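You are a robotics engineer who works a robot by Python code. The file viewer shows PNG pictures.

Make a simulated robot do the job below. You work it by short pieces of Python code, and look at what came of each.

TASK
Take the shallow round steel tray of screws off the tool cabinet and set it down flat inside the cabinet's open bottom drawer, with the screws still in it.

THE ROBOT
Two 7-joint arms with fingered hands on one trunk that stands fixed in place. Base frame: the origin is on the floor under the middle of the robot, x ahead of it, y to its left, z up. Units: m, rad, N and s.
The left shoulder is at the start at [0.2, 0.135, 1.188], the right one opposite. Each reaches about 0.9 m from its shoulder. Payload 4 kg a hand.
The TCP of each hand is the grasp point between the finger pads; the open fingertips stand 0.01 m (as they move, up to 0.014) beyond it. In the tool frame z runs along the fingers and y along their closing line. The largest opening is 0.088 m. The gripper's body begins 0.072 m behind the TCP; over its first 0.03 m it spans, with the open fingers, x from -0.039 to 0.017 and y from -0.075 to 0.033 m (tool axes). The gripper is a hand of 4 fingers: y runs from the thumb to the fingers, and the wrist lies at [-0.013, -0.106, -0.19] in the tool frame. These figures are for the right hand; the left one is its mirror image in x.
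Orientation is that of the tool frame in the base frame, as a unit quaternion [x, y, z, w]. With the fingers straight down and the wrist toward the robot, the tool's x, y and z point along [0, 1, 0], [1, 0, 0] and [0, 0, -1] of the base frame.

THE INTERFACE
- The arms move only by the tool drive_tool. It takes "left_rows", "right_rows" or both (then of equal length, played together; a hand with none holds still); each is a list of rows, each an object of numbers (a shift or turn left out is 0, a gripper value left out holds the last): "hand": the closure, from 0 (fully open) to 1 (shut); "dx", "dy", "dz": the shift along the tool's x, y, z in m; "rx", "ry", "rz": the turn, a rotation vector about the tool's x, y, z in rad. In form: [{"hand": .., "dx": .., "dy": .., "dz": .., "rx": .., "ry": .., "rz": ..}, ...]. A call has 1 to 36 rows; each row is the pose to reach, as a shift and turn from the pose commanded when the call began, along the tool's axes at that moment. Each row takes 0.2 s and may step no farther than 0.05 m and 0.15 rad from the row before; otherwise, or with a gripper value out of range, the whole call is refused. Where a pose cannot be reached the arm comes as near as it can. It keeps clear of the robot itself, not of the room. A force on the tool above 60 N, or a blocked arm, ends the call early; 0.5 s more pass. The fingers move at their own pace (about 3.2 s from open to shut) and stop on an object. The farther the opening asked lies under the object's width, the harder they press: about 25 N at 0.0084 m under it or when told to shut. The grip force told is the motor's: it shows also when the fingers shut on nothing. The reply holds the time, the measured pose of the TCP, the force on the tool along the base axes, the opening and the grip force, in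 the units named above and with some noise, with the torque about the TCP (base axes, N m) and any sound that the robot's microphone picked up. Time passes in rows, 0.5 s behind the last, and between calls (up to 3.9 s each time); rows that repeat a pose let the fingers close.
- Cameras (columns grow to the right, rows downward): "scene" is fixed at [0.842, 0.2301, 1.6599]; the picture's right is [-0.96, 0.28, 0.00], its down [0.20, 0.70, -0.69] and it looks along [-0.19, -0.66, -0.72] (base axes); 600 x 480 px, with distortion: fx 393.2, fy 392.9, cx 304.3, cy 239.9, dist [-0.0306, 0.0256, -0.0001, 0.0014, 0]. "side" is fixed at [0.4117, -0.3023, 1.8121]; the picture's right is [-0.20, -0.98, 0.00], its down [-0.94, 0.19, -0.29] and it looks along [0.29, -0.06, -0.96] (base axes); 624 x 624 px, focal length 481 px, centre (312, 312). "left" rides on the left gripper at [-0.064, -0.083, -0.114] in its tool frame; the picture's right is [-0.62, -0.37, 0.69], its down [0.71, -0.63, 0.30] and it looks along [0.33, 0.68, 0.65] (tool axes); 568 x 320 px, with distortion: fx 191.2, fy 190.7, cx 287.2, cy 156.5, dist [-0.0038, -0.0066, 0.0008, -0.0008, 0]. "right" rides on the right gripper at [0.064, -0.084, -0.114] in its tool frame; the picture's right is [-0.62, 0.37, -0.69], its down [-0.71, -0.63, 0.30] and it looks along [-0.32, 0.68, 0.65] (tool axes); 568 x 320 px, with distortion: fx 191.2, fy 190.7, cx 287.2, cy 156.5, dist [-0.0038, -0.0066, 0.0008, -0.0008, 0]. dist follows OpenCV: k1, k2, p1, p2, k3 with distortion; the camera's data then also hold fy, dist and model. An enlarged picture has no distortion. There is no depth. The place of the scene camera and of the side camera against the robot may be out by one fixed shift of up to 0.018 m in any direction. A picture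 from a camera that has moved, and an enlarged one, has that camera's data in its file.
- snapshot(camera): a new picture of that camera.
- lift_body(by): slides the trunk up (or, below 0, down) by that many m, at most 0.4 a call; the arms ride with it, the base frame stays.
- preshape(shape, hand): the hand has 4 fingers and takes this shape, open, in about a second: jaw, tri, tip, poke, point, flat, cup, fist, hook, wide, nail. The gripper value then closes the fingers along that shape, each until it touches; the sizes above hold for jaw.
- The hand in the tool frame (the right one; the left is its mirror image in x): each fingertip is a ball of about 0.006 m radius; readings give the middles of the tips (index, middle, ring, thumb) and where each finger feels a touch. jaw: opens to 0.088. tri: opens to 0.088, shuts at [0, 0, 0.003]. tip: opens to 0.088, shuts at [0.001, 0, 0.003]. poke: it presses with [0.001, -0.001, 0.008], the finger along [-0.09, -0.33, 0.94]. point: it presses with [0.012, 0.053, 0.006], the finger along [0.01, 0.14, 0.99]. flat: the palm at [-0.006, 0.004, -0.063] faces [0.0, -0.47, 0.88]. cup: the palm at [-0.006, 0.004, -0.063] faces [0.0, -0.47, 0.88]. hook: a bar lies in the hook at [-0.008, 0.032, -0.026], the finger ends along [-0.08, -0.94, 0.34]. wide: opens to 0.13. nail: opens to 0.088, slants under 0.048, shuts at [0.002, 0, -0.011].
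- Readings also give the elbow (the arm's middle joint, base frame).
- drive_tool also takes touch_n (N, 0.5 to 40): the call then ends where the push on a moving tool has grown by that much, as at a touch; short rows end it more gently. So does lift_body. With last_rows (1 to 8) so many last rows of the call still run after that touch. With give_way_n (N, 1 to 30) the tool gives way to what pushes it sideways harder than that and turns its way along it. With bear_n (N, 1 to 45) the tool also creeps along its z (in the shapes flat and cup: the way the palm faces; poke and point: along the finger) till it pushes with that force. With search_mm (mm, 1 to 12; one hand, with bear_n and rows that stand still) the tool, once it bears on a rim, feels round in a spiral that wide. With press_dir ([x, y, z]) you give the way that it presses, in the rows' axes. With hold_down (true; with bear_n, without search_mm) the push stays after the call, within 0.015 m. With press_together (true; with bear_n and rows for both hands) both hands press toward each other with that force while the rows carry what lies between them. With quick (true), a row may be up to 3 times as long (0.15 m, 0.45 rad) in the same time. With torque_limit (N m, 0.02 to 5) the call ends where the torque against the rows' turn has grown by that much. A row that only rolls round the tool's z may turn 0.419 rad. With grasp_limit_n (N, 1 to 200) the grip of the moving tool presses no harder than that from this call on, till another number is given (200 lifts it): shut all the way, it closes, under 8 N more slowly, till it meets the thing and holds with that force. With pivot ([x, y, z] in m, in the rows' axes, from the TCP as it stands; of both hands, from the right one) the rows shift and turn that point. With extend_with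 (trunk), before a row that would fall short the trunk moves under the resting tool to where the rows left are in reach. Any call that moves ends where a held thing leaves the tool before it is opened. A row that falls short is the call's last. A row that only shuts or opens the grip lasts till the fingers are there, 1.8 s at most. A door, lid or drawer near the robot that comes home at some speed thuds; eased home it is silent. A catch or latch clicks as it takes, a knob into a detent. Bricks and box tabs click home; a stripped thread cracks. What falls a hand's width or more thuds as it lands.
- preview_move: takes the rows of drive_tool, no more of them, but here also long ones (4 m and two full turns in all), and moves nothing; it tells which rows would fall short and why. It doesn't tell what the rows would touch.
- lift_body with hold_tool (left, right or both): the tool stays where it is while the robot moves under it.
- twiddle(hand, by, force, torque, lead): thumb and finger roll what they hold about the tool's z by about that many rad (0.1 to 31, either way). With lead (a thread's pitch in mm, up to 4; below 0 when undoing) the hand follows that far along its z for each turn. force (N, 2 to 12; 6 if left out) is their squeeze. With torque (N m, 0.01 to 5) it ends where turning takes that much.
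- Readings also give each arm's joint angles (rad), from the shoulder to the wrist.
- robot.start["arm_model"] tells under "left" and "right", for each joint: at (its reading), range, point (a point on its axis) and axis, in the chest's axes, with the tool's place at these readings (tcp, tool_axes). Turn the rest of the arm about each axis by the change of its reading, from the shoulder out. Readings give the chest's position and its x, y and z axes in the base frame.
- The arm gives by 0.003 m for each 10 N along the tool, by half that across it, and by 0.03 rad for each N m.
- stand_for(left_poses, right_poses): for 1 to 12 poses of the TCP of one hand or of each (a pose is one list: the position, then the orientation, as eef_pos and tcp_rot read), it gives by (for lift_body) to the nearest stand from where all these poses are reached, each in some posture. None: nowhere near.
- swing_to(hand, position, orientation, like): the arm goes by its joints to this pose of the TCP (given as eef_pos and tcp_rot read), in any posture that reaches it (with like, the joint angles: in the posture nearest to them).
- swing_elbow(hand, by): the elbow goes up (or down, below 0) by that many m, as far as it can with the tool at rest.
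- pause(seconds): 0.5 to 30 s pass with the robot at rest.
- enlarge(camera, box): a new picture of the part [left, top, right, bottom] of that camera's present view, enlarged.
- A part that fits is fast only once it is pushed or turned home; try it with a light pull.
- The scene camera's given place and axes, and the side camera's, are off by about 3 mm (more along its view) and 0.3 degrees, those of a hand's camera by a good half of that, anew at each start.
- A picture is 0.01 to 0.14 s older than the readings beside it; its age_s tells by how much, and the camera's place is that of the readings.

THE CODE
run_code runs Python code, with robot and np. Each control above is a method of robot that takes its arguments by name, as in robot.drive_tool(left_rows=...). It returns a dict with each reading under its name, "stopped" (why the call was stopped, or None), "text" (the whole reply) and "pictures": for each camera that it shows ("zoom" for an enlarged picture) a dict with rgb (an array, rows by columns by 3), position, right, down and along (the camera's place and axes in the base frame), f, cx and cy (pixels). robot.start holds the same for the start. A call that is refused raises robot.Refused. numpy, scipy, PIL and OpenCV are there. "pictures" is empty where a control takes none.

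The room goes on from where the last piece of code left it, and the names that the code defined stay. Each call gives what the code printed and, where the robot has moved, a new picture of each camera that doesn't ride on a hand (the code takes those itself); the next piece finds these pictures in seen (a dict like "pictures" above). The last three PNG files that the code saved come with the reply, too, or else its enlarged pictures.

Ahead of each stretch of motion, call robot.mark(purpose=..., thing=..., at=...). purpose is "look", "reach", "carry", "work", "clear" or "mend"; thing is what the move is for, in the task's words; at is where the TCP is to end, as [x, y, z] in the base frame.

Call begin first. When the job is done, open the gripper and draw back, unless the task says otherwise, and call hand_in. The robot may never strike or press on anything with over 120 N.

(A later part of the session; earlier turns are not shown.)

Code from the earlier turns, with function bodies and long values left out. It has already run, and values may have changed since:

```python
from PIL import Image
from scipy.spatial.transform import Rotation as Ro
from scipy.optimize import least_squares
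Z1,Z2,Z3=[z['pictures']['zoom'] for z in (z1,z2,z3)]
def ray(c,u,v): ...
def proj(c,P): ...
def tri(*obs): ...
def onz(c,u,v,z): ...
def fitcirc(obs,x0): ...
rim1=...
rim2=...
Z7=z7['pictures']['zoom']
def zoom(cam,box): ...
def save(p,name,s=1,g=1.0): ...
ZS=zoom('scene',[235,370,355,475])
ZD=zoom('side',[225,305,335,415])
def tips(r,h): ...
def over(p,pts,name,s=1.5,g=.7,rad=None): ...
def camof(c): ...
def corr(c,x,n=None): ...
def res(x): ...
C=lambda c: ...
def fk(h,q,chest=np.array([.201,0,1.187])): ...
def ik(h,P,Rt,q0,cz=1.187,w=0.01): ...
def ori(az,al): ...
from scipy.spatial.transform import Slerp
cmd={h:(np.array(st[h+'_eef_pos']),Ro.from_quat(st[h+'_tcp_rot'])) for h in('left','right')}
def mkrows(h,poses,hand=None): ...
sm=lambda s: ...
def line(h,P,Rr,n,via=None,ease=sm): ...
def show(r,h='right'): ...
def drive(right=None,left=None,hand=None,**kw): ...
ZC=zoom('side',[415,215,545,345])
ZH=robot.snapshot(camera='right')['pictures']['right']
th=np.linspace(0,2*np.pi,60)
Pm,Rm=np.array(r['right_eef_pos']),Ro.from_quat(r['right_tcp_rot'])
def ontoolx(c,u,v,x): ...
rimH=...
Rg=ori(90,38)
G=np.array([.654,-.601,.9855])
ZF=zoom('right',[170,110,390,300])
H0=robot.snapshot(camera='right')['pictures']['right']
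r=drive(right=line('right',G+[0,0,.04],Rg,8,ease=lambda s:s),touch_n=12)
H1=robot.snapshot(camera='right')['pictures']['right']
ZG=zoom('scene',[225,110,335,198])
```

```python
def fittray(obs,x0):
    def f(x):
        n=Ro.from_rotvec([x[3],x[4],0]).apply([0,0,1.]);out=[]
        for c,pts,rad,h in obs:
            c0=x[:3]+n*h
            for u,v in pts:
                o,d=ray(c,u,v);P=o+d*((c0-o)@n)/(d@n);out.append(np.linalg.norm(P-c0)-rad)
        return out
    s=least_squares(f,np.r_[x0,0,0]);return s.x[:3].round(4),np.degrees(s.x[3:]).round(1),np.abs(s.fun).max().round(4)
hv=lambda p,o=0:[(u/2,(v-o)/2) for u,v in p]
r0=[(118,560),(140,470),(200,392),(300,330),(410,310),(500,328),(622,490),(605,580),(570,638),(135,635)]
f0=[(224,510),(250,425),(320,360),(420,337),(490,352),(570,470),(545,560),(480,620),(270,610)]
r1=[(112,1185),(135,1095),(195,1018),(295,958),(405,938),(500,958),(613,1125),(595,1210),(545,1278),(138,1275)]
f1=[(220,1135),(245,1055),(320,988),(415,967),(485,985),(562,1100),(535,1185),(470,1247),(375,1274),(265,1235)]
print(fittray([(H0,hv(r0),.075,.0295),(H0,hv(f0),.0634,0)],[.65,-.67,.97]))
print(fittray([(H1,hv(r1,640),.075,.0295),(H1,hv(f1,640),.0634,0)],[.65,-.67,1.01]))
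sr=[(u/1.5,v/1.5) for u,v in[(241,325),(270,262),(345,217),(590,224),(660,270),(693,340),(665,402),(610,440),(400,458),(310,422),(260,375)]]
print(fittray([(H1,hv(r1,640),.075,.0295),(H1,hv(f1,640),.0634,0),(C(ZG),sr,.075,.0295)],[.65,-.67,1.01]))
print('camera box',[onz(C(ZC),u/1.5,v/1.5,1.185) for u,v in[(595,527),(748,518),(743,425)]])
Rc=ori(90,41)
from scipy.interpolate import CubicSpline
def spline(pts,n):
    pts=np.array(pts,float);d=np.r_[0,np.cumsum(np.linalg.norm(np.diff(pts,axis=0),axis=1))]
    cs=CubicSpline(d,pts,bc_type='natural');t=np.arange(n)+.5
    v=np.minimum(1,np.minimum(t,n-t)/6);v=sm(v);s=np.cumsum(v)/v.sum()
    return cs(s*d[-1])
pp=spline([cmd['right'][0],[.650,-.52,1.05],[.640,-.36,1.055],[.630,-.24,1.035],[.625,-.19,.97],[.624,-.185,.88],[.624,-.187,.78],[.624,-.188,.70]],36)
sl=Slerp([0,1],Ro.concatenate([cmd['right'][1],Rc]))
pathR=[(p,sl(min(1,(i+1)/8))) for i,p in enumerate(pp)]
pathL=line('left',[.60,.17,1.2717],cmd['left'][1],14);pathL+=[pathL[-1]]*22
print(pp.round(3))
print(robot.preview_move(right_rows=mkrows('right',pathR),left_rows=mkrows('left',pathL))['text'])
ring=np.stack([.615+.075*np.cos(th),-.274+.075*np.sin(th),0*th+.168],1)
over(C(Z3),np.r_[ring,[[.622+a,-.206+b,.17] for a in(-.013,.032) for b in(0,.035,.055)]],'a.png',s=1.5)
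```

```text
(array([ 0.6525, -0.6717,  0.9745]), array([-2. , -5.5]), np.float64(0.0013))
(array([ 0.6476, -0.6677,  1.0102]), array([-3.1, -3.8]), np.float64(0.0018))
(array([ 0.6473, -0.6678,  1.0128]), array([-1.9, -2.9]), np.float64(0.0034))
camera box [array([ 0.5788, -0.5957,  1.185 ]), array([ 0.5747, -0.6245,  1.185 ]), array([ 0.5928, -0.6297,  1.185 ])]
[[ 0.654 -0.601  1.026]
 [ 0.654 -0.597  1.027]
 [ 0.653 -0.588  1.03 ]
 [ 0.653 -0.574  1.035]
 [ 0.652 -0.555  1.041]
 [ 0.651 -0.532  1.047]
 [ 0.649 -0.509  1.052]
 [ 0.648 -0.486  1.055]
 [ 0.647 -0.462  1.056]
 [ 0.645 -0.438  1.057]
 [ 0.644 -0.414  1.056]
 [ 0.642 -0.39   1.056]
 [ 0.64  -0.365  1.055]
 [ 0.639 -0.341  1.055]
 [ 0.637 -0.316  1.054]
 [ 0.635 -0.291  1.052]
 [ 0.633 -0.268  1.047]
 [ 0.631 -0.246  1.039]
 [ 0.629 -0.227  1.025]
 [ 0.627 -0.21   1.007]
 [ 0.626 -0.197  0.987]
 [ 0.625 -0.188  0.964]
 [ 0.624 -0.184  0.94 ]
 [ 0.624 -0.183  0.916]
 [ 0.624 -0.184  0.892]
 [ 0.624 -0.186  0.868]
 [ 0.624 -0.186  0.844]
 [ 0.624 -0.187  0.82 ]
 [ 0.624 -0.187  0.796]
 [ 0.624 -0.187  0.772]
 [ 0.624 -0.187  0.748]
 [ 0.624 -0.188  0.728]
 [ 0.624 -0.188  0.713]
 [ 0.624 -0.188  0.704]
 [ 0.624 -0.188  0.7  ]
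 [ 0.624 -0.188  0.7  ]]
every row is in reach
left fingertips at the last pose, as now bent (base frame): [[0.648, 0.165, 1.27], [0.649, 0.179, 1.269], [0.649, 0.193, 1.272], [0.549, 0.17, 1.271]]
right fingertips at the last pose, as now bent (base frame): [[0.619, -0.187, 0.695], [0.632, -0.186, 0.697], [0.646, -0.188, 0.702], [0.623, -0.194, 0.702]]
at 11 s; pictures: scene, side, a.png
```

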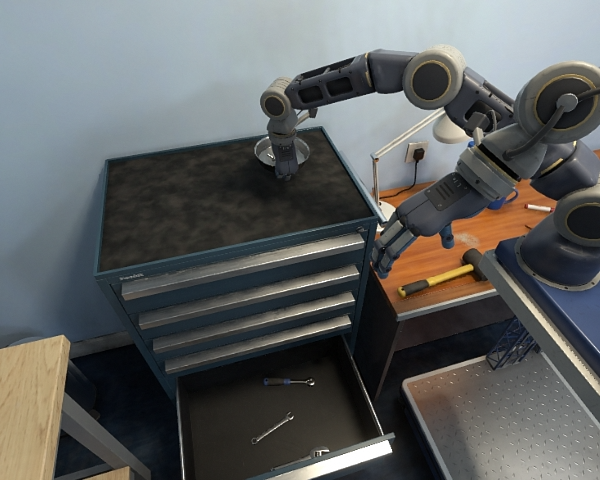

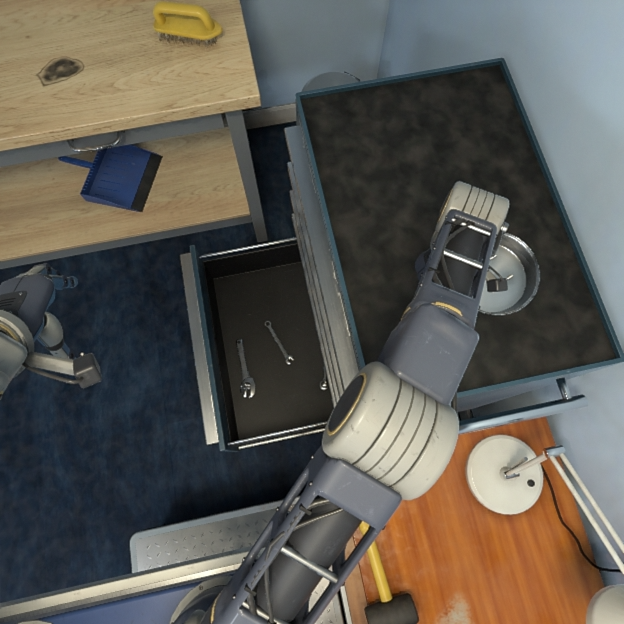

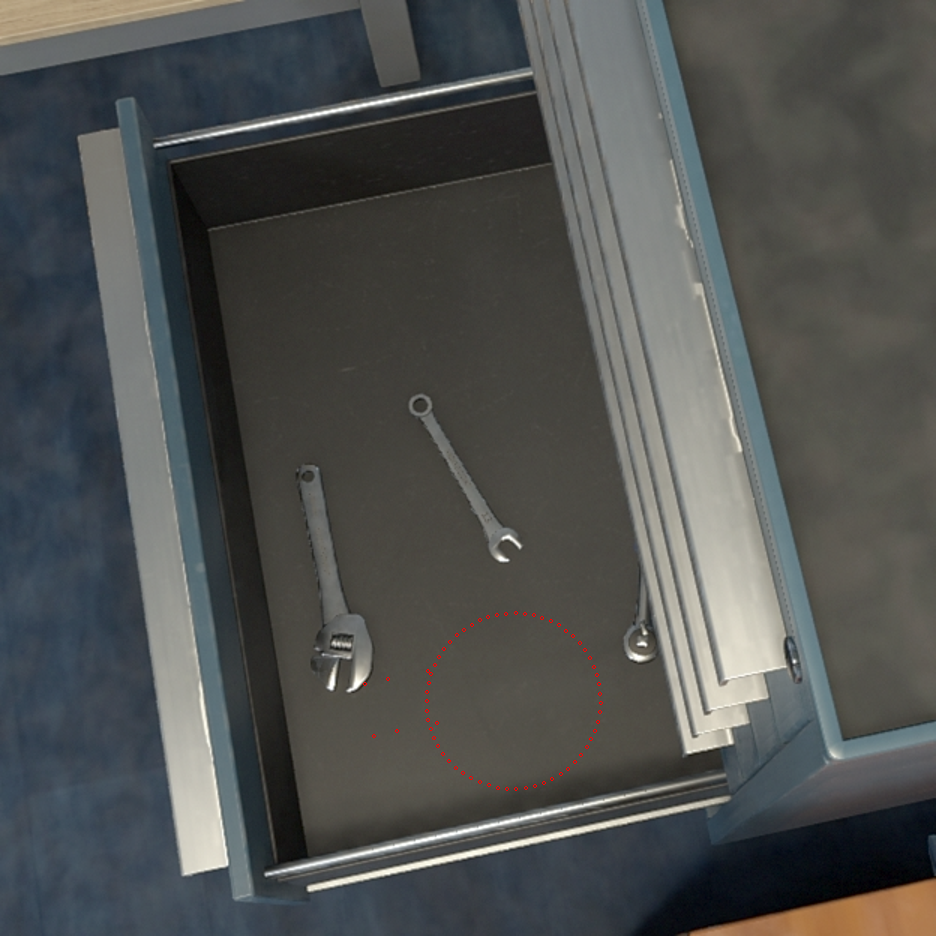

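```python
Rc=ori(90,39)
sl=Slerp([0,1],Ro.concatenate([cmd['right'][1],Rc]))
pathR=[(p,sl(min(1,(i+1)/8))) for i,p in enumerate(pp)]
robot.mark(purpose='carry',thing='shallow round steel tray of screws',at=[.622,-.204,.19])
r=drive(right=pathR,left=pathL);show(r,'left')
H2=robot.snapshot(camera='right')['pictures']['right']
Image.fromarray(np.vstack([H1['rgb'],H2['rgb']])).resize((1136,1280),Image.BICUBIC).save('r.png')
L2=robot.snapshot(camera='left')['pictures']['left'];save(L2,'l.png',2)
```

```text
stopped: None
  time_s 19.3
  right_eef_pos [0.6236, -0.1878, 0.7004]
  right_tcp_rot [0.002, 0.943, -0.332, 0.001]
  right_wrist_force [0.6, 0.8, -1.9]
  right_moment [0.23, 0.01, 0.0]
  right_finger_gap 0.0
  right_grasp_force 24.7
  right_shape jaw
  right_fingertips [[0.0041, 0.0041, 0.0032], [-0.0078, 0.0048, 0.0019], [-0.0231, -0.0019, 0.0001], [0.0003, -0.0067, 0.003]]
  right_touch [[0.0055, 0.0004, 0.0059], [-0.0071, 0.0005, 0.0047], [-0.0215, -0.0043, 0.0013], [-0.0001, -0.0039, -0.0003]]
  right_joint angles [0.051, 1.356, 0.019, 1.667, -0.44, 0.126, -1.18]
  right_elbow [0.5617, -0.1545, 1.2316]
  right joints allow a turn about the tool's z of [6.283, -2.618]
  trunk travel left (down, up) [-0.643, 0.127]
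  chest position [0.2015, -0.0, 1.1869]
  chest axes [[1.0, 0.0, -0.0015], [0.0, 1.0, 0.0], [0.0015, 0.0, 1.0]]
stopped: None
  time_s 19.3
  left_eef_pos [0.5988, 0.1704, 1.272]
  left_tcp_rot [0.707, 0.707, -0.001, -0.002]
  left_wrist_force [-0.5, -0.2, 0.1]
  left_moment [0.03, -0.02, -0.01]
  left_finger_gap 0.0876
  left_grasp_force 0.2
  left_shape jaw
  left_fingertips [[-0.0049, 0.0492, 0.002], [0.008, 0.0497, 0.0027], [0.0239, 0.0501, 0.0], [0.0002, -0.0497, 0.0]]
  left_joint angles [-0.38, -0.164, -0.478, 2.103, -0.01, 0.541, -0.108]
  left_elbow [0.183, 0.1624, 1.5492]
  left joints allow a turn about the tool's z of [2.793, -3.316]
  trunk travel left (down, up) [-0.643, 0.127]
  chest position [0.2015, -0.0, 1.1869]
  chest axes [[1.0, 0.0, -0.0015], [0.0, 1.0, 0.0], [0.0015, 0.0, 1.0]]
at 19 s; pictures: scene, side, r.png, l.png
```

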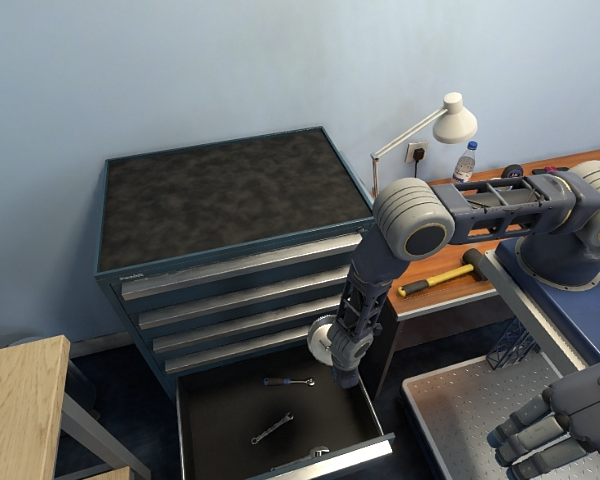

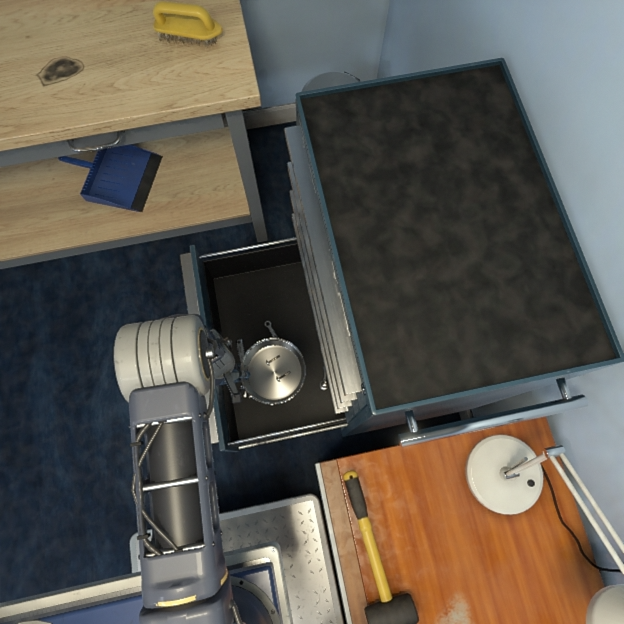

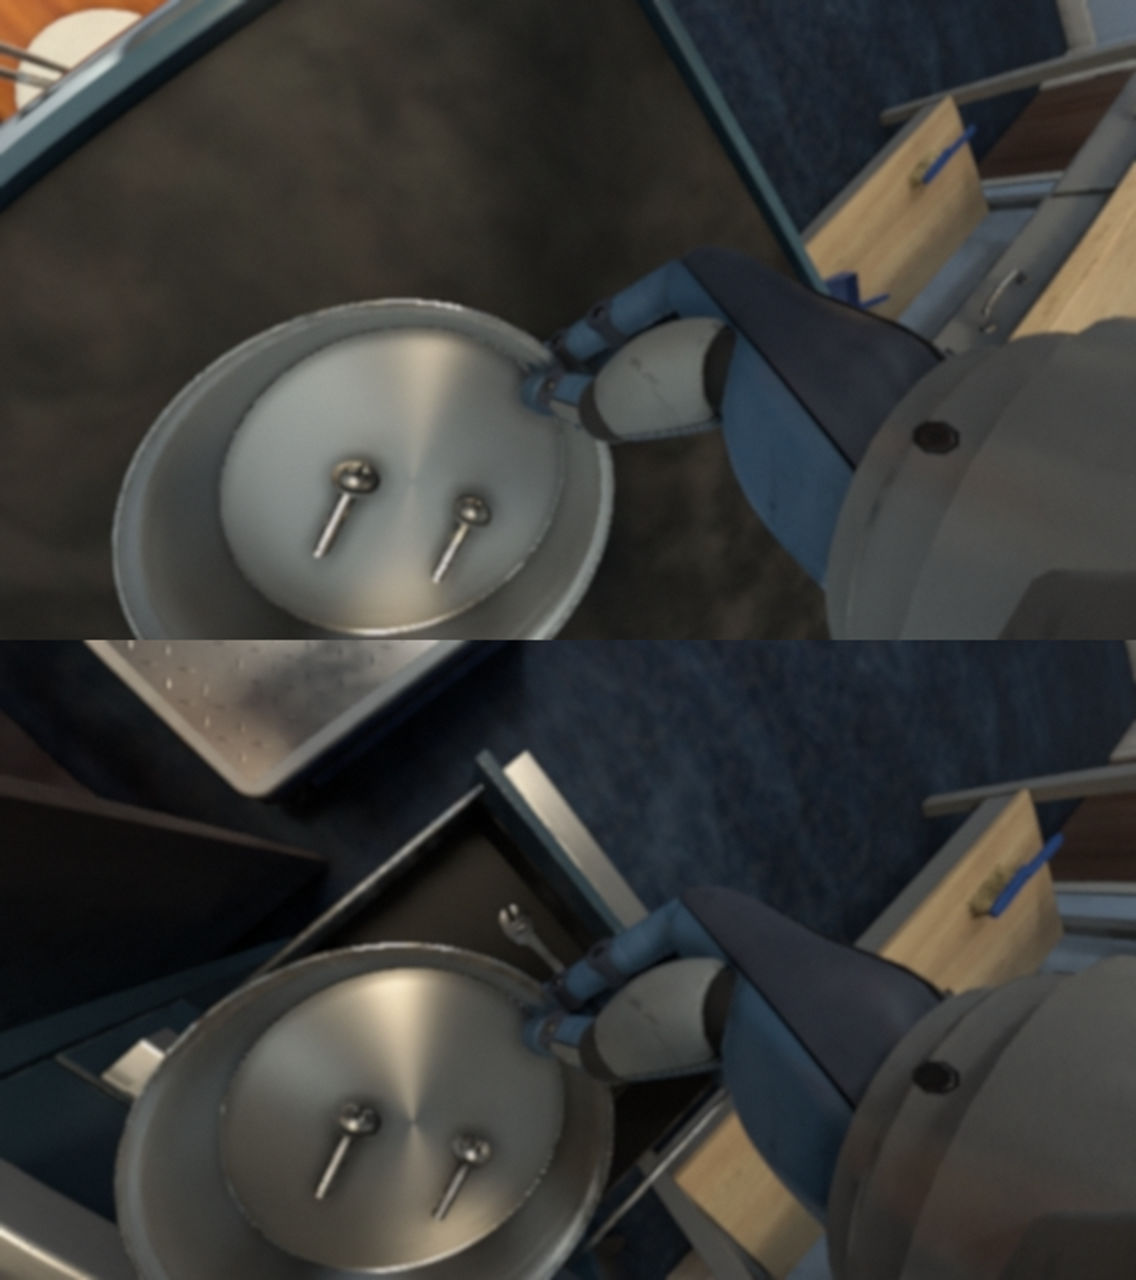

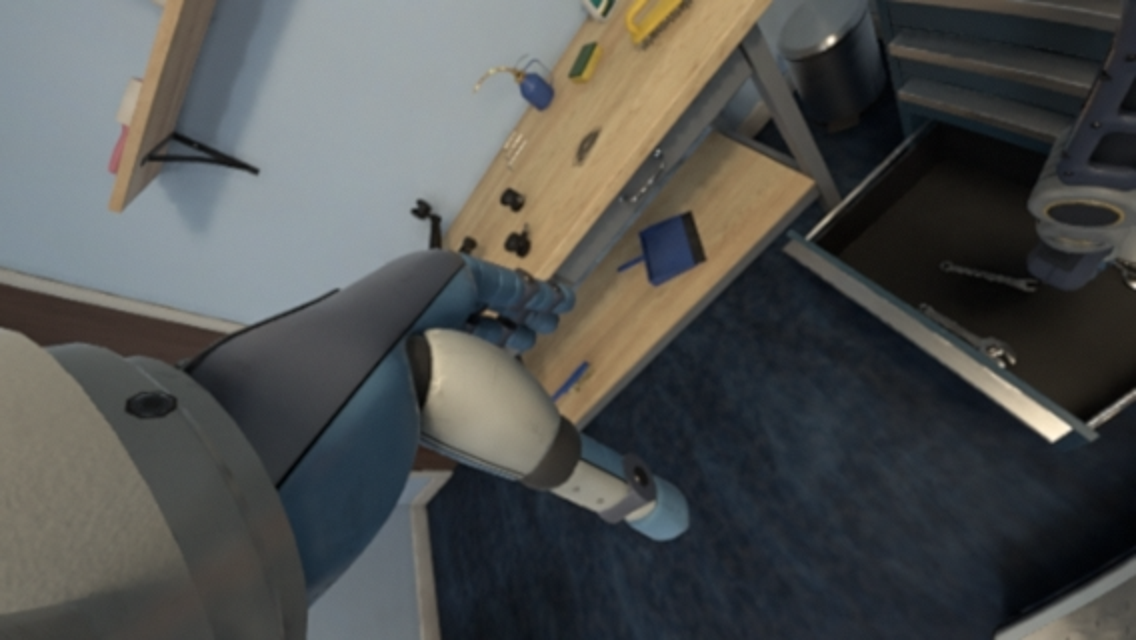

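```python
r=robot.lift_body(by=-0.4);show(r)
cmd['right']=(cmd['right'][0]+[0,0,-.4],cmd['right'][1]);cmd['left']=(cmd['left'][0]+[0,0,-.4],cmd['left'][1])
H3=robot.snapshot(camera='right')['pictures']['right'];save(H3,'r.png',2,.6)
ZK=zoom('right',[220,60,380,180]);save(ZK,'l.png',2,.6)
ZM=zoom('side',[210,310,370,470]);save(ZM,'a.png',1.5,.7)
```

```text
stopped: None
  time_s 24.6
  right_eef_pos [0.6241, -0.187, 0.3017]
  right_tcp_rot [0.0, 0.942, -0.334, 0.001]
  right_wrist_force [-0.3, 0.2, -3.1]
  right_moment [0.21, -0.02, 0.01]
  right_finger_gap 0.0
  right_grasp_force 24.9
  right_shape jaw
  right_fingertips [[0.0041, 0.0041, 0.0032], [-0.0078, 0.0048, 0.0019], [-0.0231, -0.0019, 0.0001], [0.0002, -0.0069, 0.0028]]
  right_touch [[0.0053, 0.0016, 0.0051], [-0.0069, 0.0002, 0.0047], [-0.0209, -0.0052, 0.001], [0.0001, -0.0036, -0.0022]]
  right_joint angles [0.063, 1.356, 0.031, 1.665, -0.513, 0.131, -1.115]
  right_elbow [0.5571, -0.1574, 0.8293]
  trunk travel left (down, up) [-0.243, 0.527]
  chest position [0.2013, 0.0, 0.7893]
  chest axes [[1.0, 0.0, -0.0015], [0.0, 1.0, 0.0], [0.0015, 0.0, 1.0]]
at 25 s; pictures: scene, side, r.png, l.png, a.png
```

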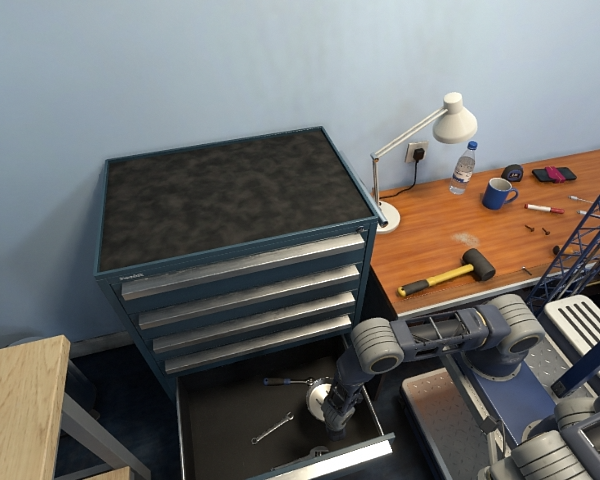

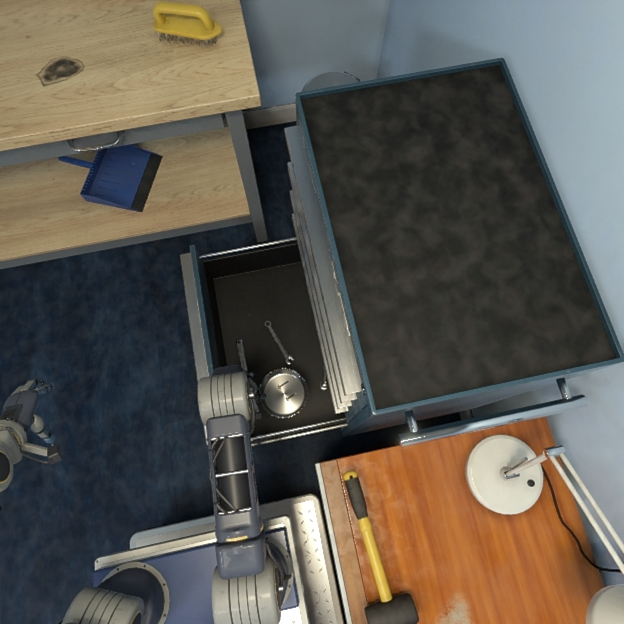

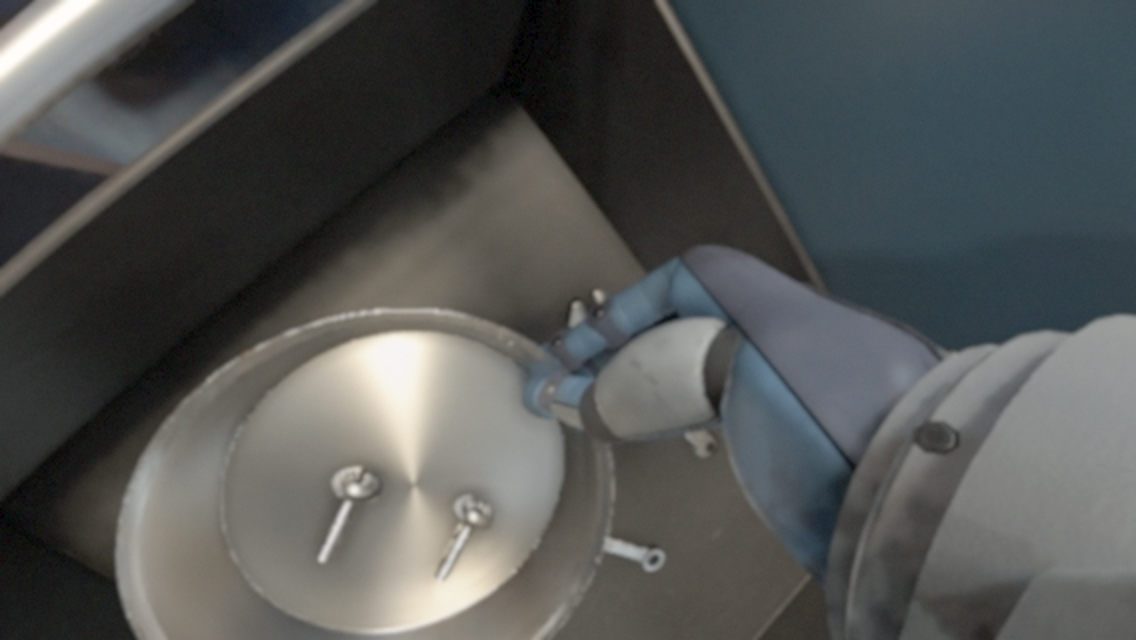

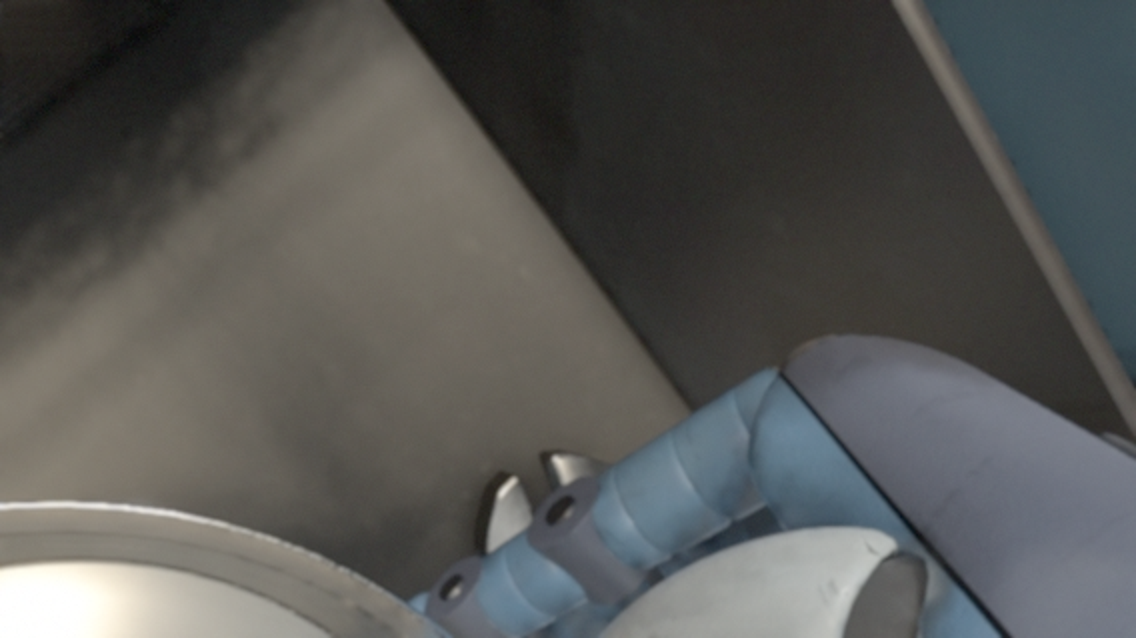

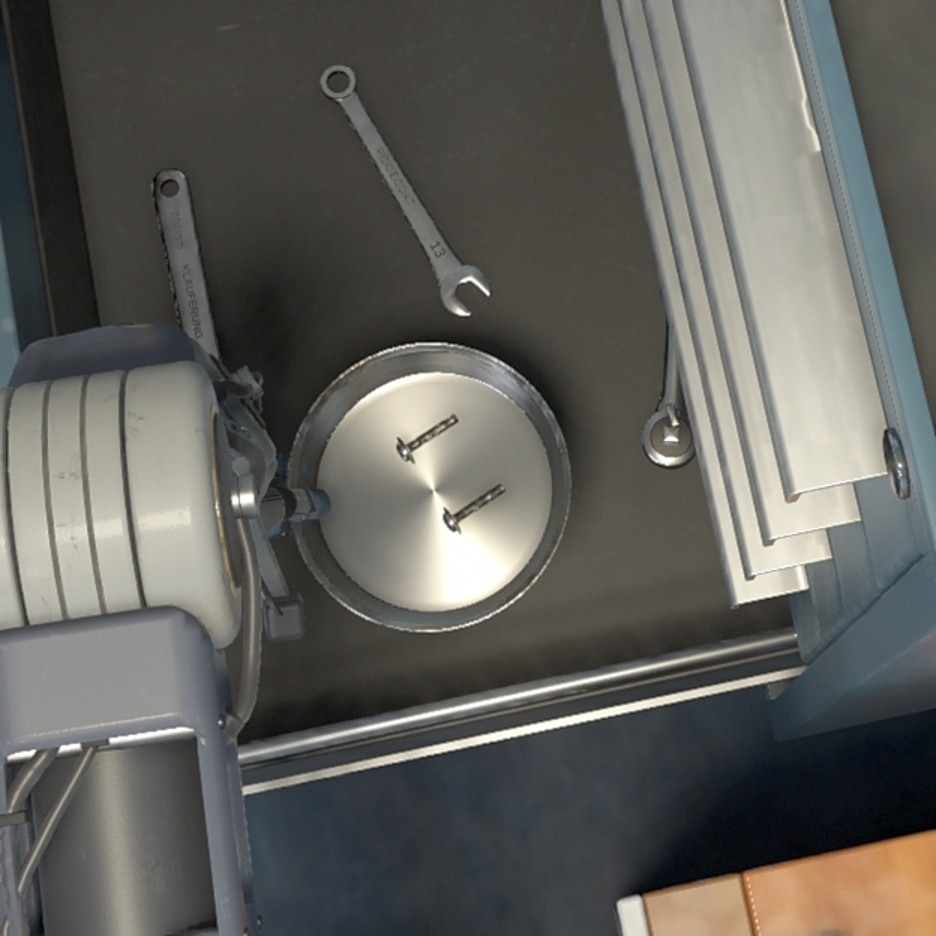

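```python
print('ring',tri((H3,653/2,560/2),(C(ZS),235/2,645/2),(C(ZD),486/2,215/2)))
print('adj tip',tri((ZK,513/2,476/2),(C(ZS),911/2,739/2),(C(ZD),277/2,1046/2)),onz(ZK,513/2,476/2,.172))
print('tray c',tri((H3,414/2,485/2),(C(ZM),434/1.5,491/1.5)))
print('corner',onz(H3,503/2,82/2,.163))
print('cam box',onz(C(ZM),285/1.5,640/1.5,.45))
```

```text
ring (array([ 0.8907, -0.2426,  0.1657]), [0.0013, 0.0003, 0.0013])
adj tip (array([ 0.65  , -0.1365,  0.1717]), [0.0004, 0.0003, 0.0007]) [ 0.6494 -0.1367  0.172 ]
tray c (array([ 0.621 , -0.2568,  0.2885]), [0.0007, 0.0007])
corner [ 0.5039 -0.0794  0.163 ]
cam box [ 0.5449 -0.1802  0.45  ]
at 25 s; pictures: none, as the robot has not moved
```

```python
robot.mark(purpose='carry',thing='shallow round steel tray of screws',at=[.621,-.203,.188])
cmd['right']=(np.array([.624,-.1875,.3015]),cmd['right'][1])
Rp=ori(90,38.5)
r=drive(right=line('right',[.621,-.203,.207],Rp,7))
if not r['stopped']:
    r=drive(right=line('right',[.621,-.203,.177],Rp,12,ease=lambda s:s),touch_n=3)
H4=robot.snapshot(camera='right')['pictures']['right']
Image.fromarray(np.vstack([H3['rgb'],H4['rgb']])).resize((1136,1280),Image.BICUBIC).save('r.png')
ZM=zoom('side',[210,310,370,470]);save(ZM,'a.png',1.5,.7)
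```

```text
stopped: None
  time_s 27.2
  right_eef_pos [0.6217, -0.2037, 0.2059]
  right_tcp_rot [0.0, 0.943, -0.332, 0.001]
  right_wrist_force [-0.9, 0.8, -3.0]
  right_moment [0.24, -0.04, -0.01]
  right_finger_gap 0.0
  right_grasp_force 25.2
  right_shape jaw
  right_fingertips [[0.0041, 0.0041, 0.0032], [-0.0078, 0.0048, 0.0019], [-0.0231, -0.0019, 0.0001], [0.0002, -0.0069, 0.0028]]
  right_touch [[0.006, 0.0002, 0.0049], [-0.0063, -0.0004, 0.0058], [-0.0215, -0.0045, 0.0005], [-0.0004, -0.0039, -0.0021]]
  right_joint angles [0.11, 1.614, 0.044, 1.403, -0.541, 0.138, -1.145]
  right_elbow [0.5533, -0.1716, 0.7343]
  right joints allow a turn about the tool's z of [3.142, -1.396]
  trunk travel left (down, up) [-0.243, 0.527]
  chest position [0.2012, -0.0, 0.7866]
  chest axes [[1.0, 0.0, -0.0015], [0.0, 1.0, 0.0], [0.0015, 0.0, 1.0]]
stopped: stopped in row 10 (right hand): the force on the tool changed by as much as was asked; the commanded pose now lies on the row's line, as far along as the tool got
  time_s 29.8
  right_eef_pos [0.623, -0.2016, 0.1866]
  right_tcp_rot [0.001, 0.944, -0.331, 0.001]
  right_wrist_force [1.1, 0.4, -1.6]
  right_moment [0.18, 0.0, 0.02]
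  right_finger_gap 0.0
  right_grasp_force 25.0
  right_shape jaw
  right_fingertips [[0.0041, 0.0033, 0.0046], [-0.0077, 0.0034, 0.0022], [-0.023, -0.001, -0.0002], [0.0002, -0.0069, 0.0028]]
  right_touch [[0.0053, 0.0003, 0.0038], [-0.0067, -0.0003, 0.0037], [-0.0206, -0.0045, 0.0002], [-0.0001, -0.0033, -0.0011]]
  right_joint angles [0.11, 1.679, 0.047, 1.326, -0.531, 0.15, -1.159]
  right_elbow [0.5517, -0.1714, 0.7119]
  right joints allow a turn about the tool's z of [2.618, -1.047]
  trunk travel left (down, up) [-0.243, 0.527]
  chest position [0.2023, 0.0004, 0.7886]
  chest axes [[1.0, 0.0, -0.0015], [0.0, 1.0, 0.0], [0.0015, 0.0, 1.0]]
  stopped in row 10 (right hand) the force on the tool changed by as much as was asked; the commanded pose now lies on the row's line, as far along as the tool got
at 30 s; pictures: scene, side, r.png, a.png
```

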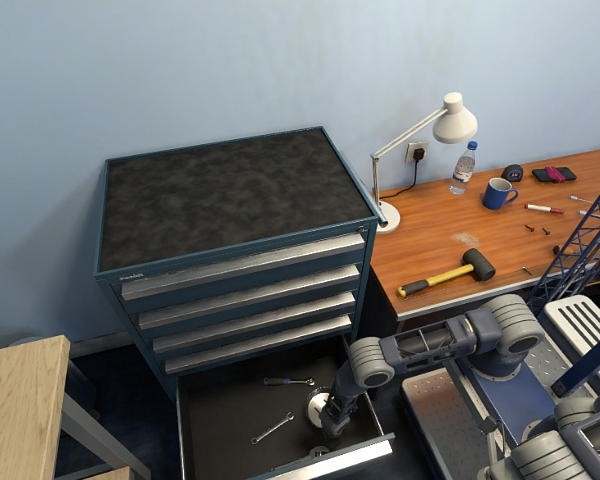

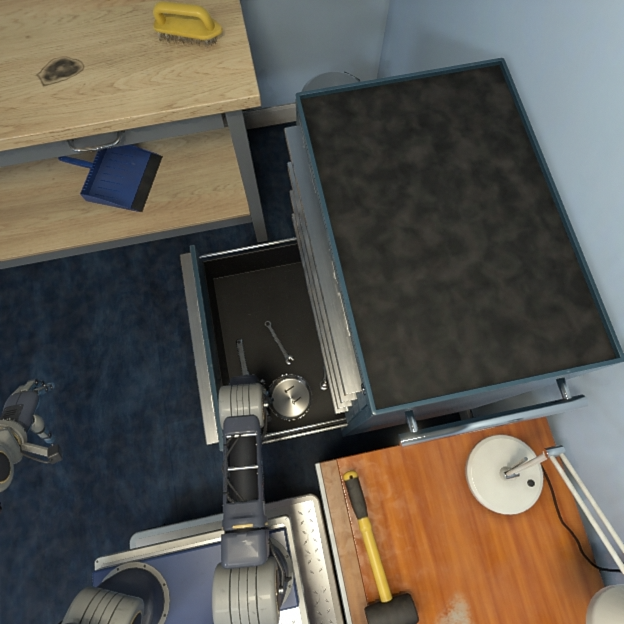

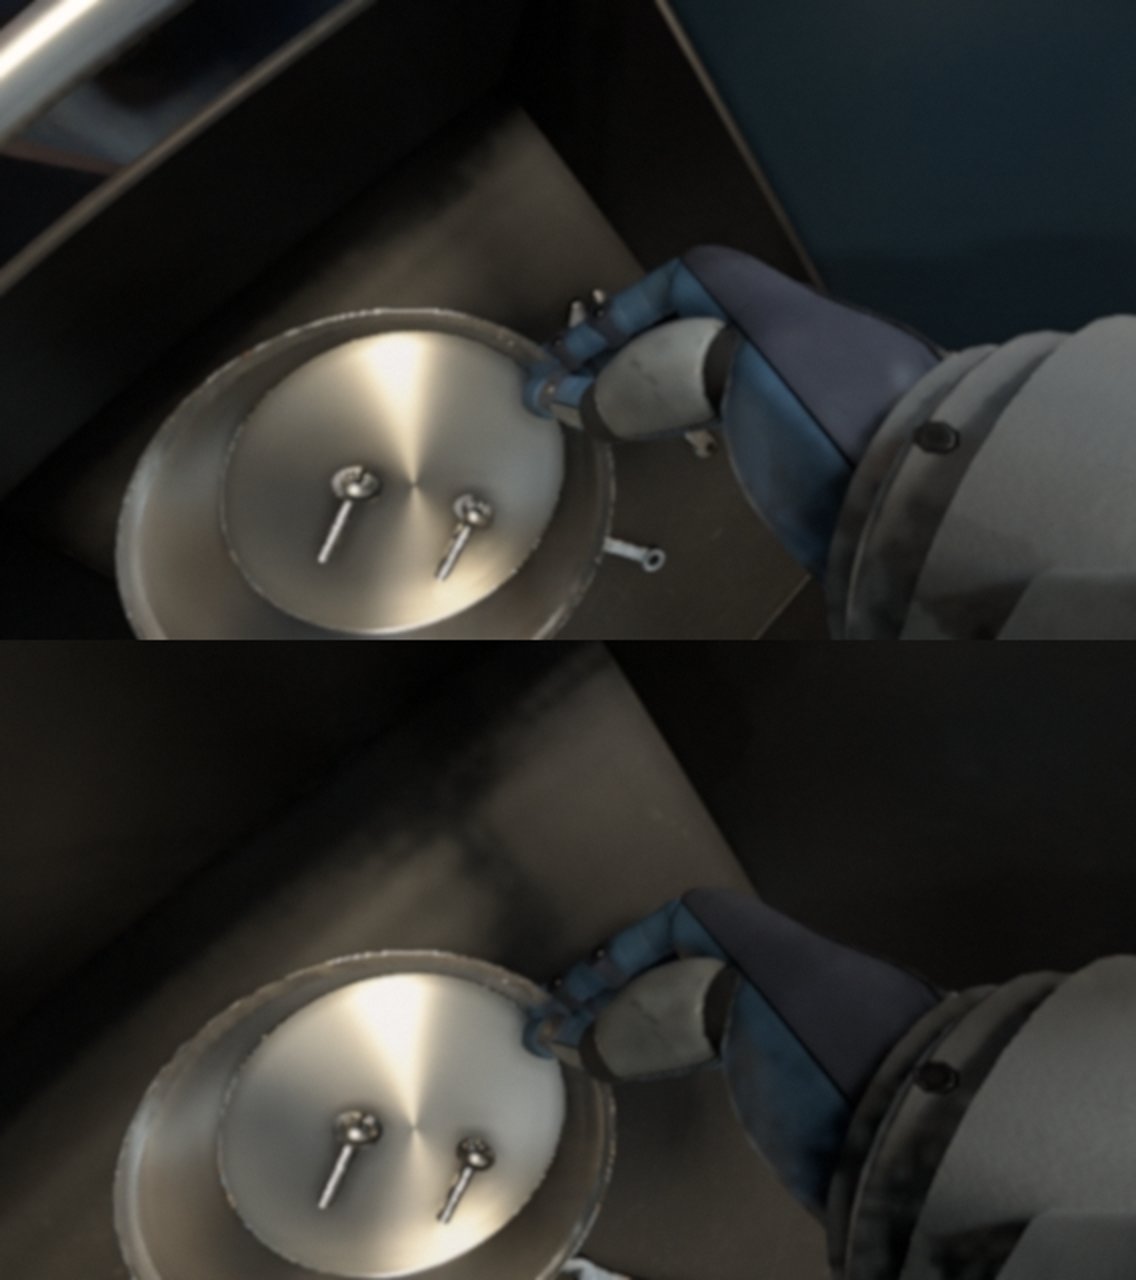

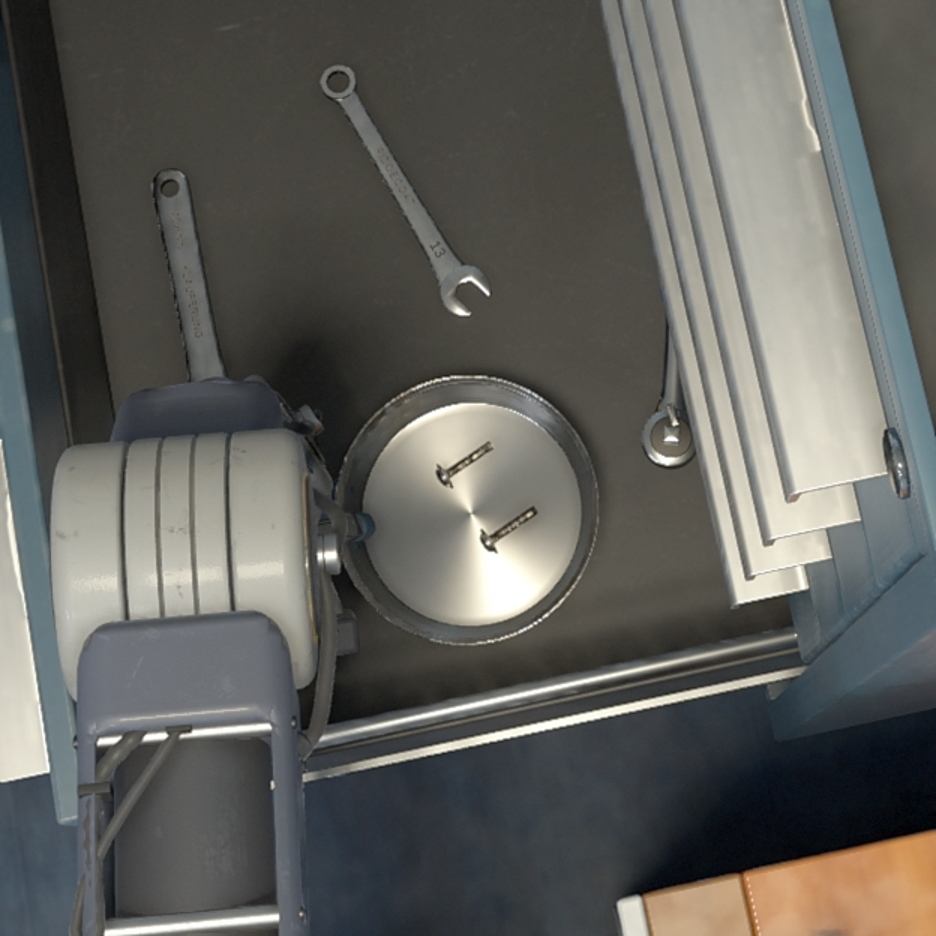

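```python
robot.mark(purpose='clear',thing='shallow round steel tray of screws',at=[.62,-.19,.50])
r=drive(right=[cmd['right']]*2,hand=0.64)
if not r['stopped'] and r['right_finger_gap']>0.024:
    P0,R0=cmd['right']
    offs=[(.004,.003),(.007,.010),(.009,.022),(.010,.04),(.011,.066),(.012,.10),(.012,.14),(.012,.18),(.012,.22),(.012,.257),(.012,.286),(.012,.305),(.012,.313)]
    r=drive(right=[(P0+[0,a,b],R0) for a,b in offs])
ZM=zoom('side',[210,310,370,470]);save(ZM,'a.png',1.5,.7)
ZN=zoom('scene',[240,360,390,480]);save(ZN,'l.png',1.5,.7)
H5=robot.snapshot(camera='right')['pictures']['right'];save(H5,'r.png',2,.7)
```

```text
stopped: None
  time_s 31.3
  right_eef_pos [0.6225, -0.202, 0.1861]
  right_tcp_rot [0.001, 0.944, -0.33, 0.0]
  right_wrist_force [0.2, 0.3, -0.6]
  right_mean force [0.13, 0.36, 0.11]
  right_moment [0.01, 0.0, -0.01]
  right_finger_gap 0.0313
  right_grasp_force 0.1
  right_shape jaw
  right_fingertips [[0.0049, 0.0225, 0.0034], [-0.0085, 0.0219, 0.0028], [-0.0232, 0.0221, -0.0003], [-0.0001, -0.023, 0.0024]]
  right_joint angles [0.112, 1.681, 0.049, 1.326, -0.531, 0.15, -1.161]
  right_elbow [0.5515, -0.171, 0.7145]
  right joints allow a turn about the tool's z of [2.618, -1.047]
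  trunk travel left (down, up) [-0.243, 0.527]
  chest position [0.2022, 0.0004, 0.7886]
  chest axes [[1.0, 0.0, -0.0015], [0.0, 1.0, 0.0], [0.0015, 0.0, 1.0]]
stopped: None
  time_s 34.4
  right_eef_pos [0.6207, -0.1927, 0.4979]
  right_tcp_rot [0.001, 0.944, -0.33, -0.001]
  right_wrist_force [0.8, -0.3, 0.3]
  right_moment [0.02, 0.01, -0.02]
  right_finger_gap 0.0313
  right_grasp_force 0.1
  right_shape jaw
  right_fingertips [[0.0049, 0.0225, 0.0034], [-0.0085, 0.0219, 0.0028], [-0.0232, 0.0221, -0.0003], [-0.0001, -0.023, 0.0024]]
  right_joint angles [0.208, 0.845, 0.199, 1.967, -0.496, 0.377, -1.18]
  right_elbow [0.4869, -0.1897, 1.0031]
  right joints allow a turn about the tool's z of [6.283, -2.793]
  trunk travel left (down, up) [-0.243, 0.527]
  chest position [0.2022, 0.0004, 0.7886]
  chest axes [[1.0, 0.0, -0.0014], [0.0, 1.0, 0.0], [0.0014, 0.0, 1.0]]
at 34 s; pictures: scene, side, a.png, l.png, r.png
```

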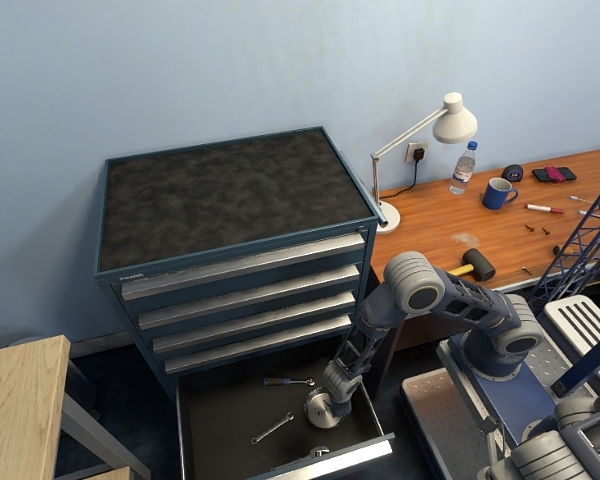

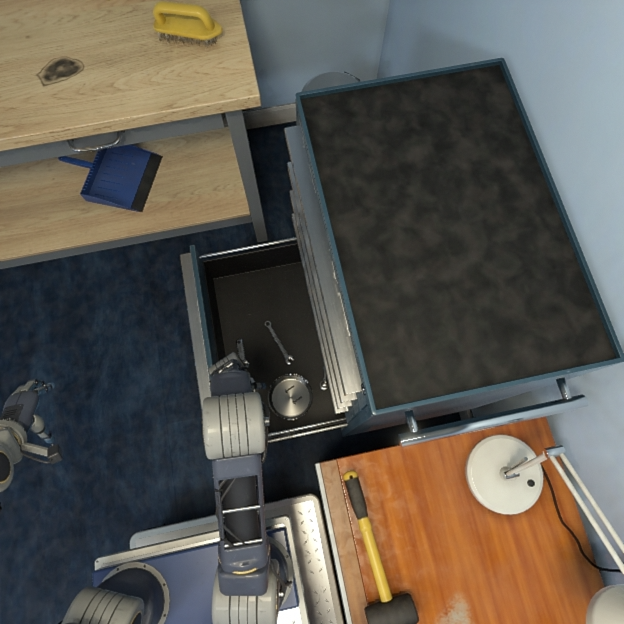

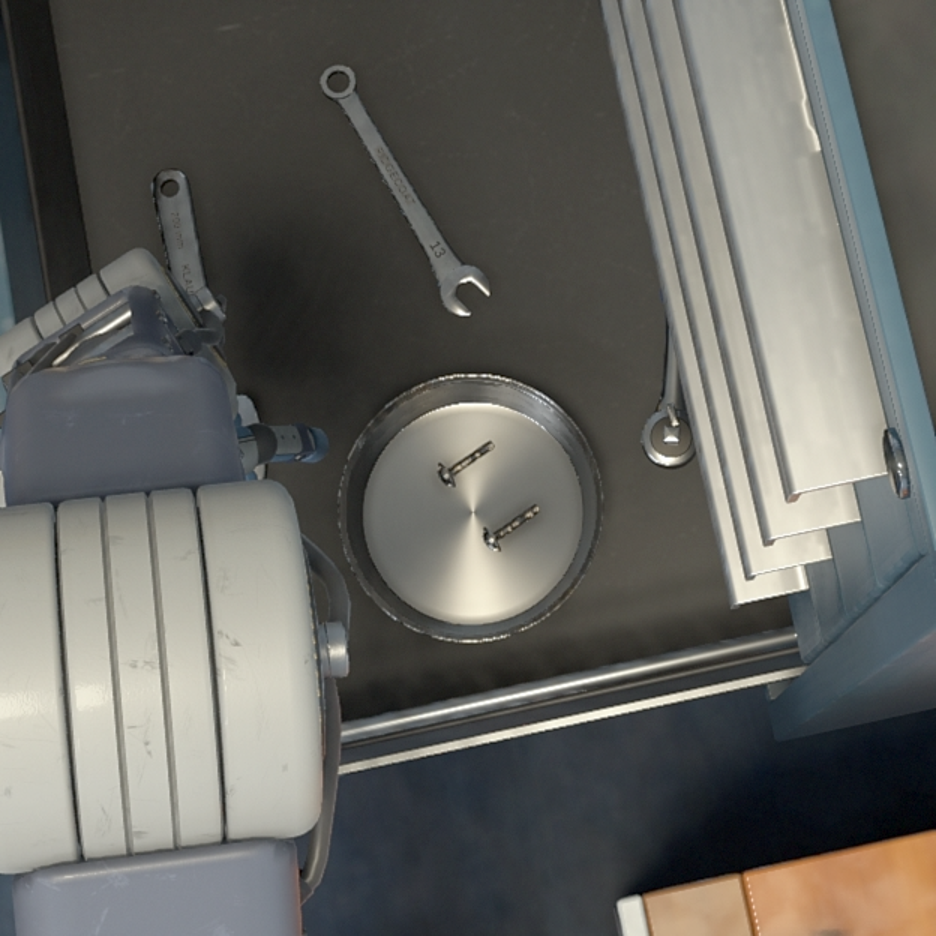

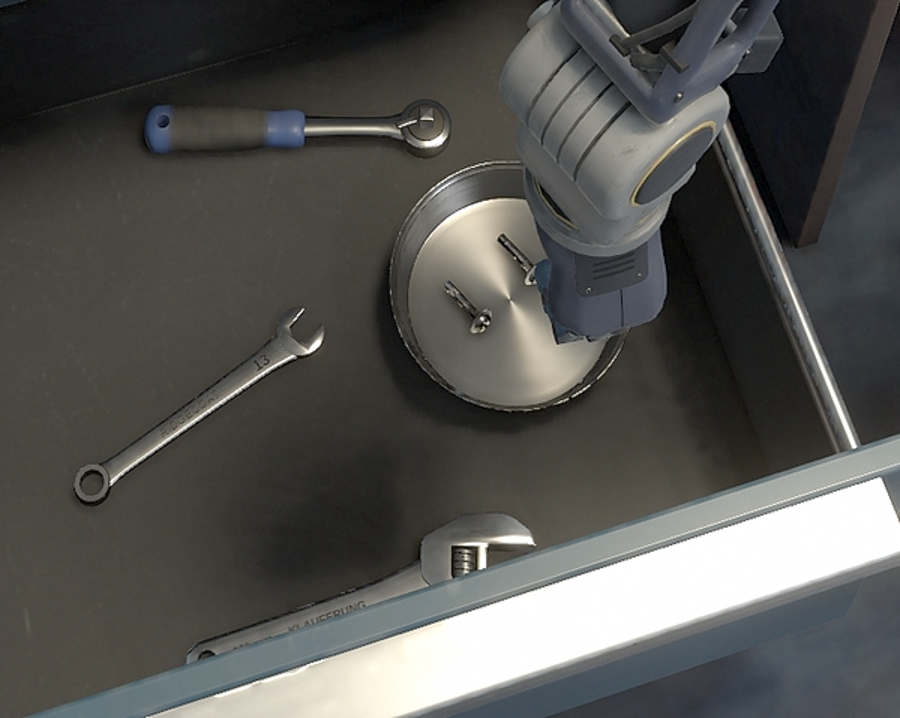

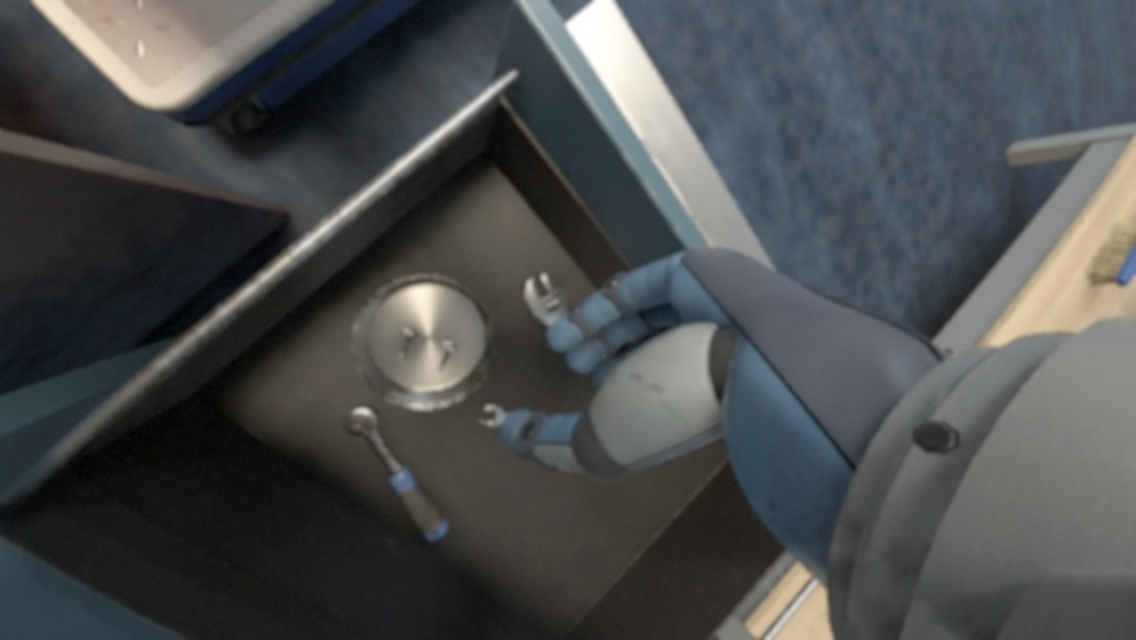

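```python
k=lambda p:[(u/1.5,v/1.5) for u,v in p]
a=k([(338,508),(375,415),(470,373),(565,412),(604,505),(566,603),(470,643),(378,605)])
b=k([(389,280),(410,212),(450,175),(505,160),(405,343),(450,391),(515,411),(580,393),(620,350)])
c=hv([(351,341),(372,293),(423,272),(474,290),(494,338),(474,388),(423,411),(372,391)])
print(fittray([(C(ZM),a,.075,.0295),(C(ZN),b,.075,.0295),(H5,c,.075,.0295)],[.62,-.27,.175]))
print(tri((C(ZM),473/1.5,513/1.5),(C(ZN),511/1.5,301/1.5),(H5,427/2,337/2)))
```

```text
(array([ 0.6192, -0.2734,  0.1718]), array([-2. ,  0.2]), np.float64(0.004))
(array([ 0.6192, -0.273 ,  0.1678]), [0.0023, 0.0006, 0.0028])
at 34 s; pictures: none, as the robot has not moved
```

Request:
hand_in()

```text
Handed in.
```

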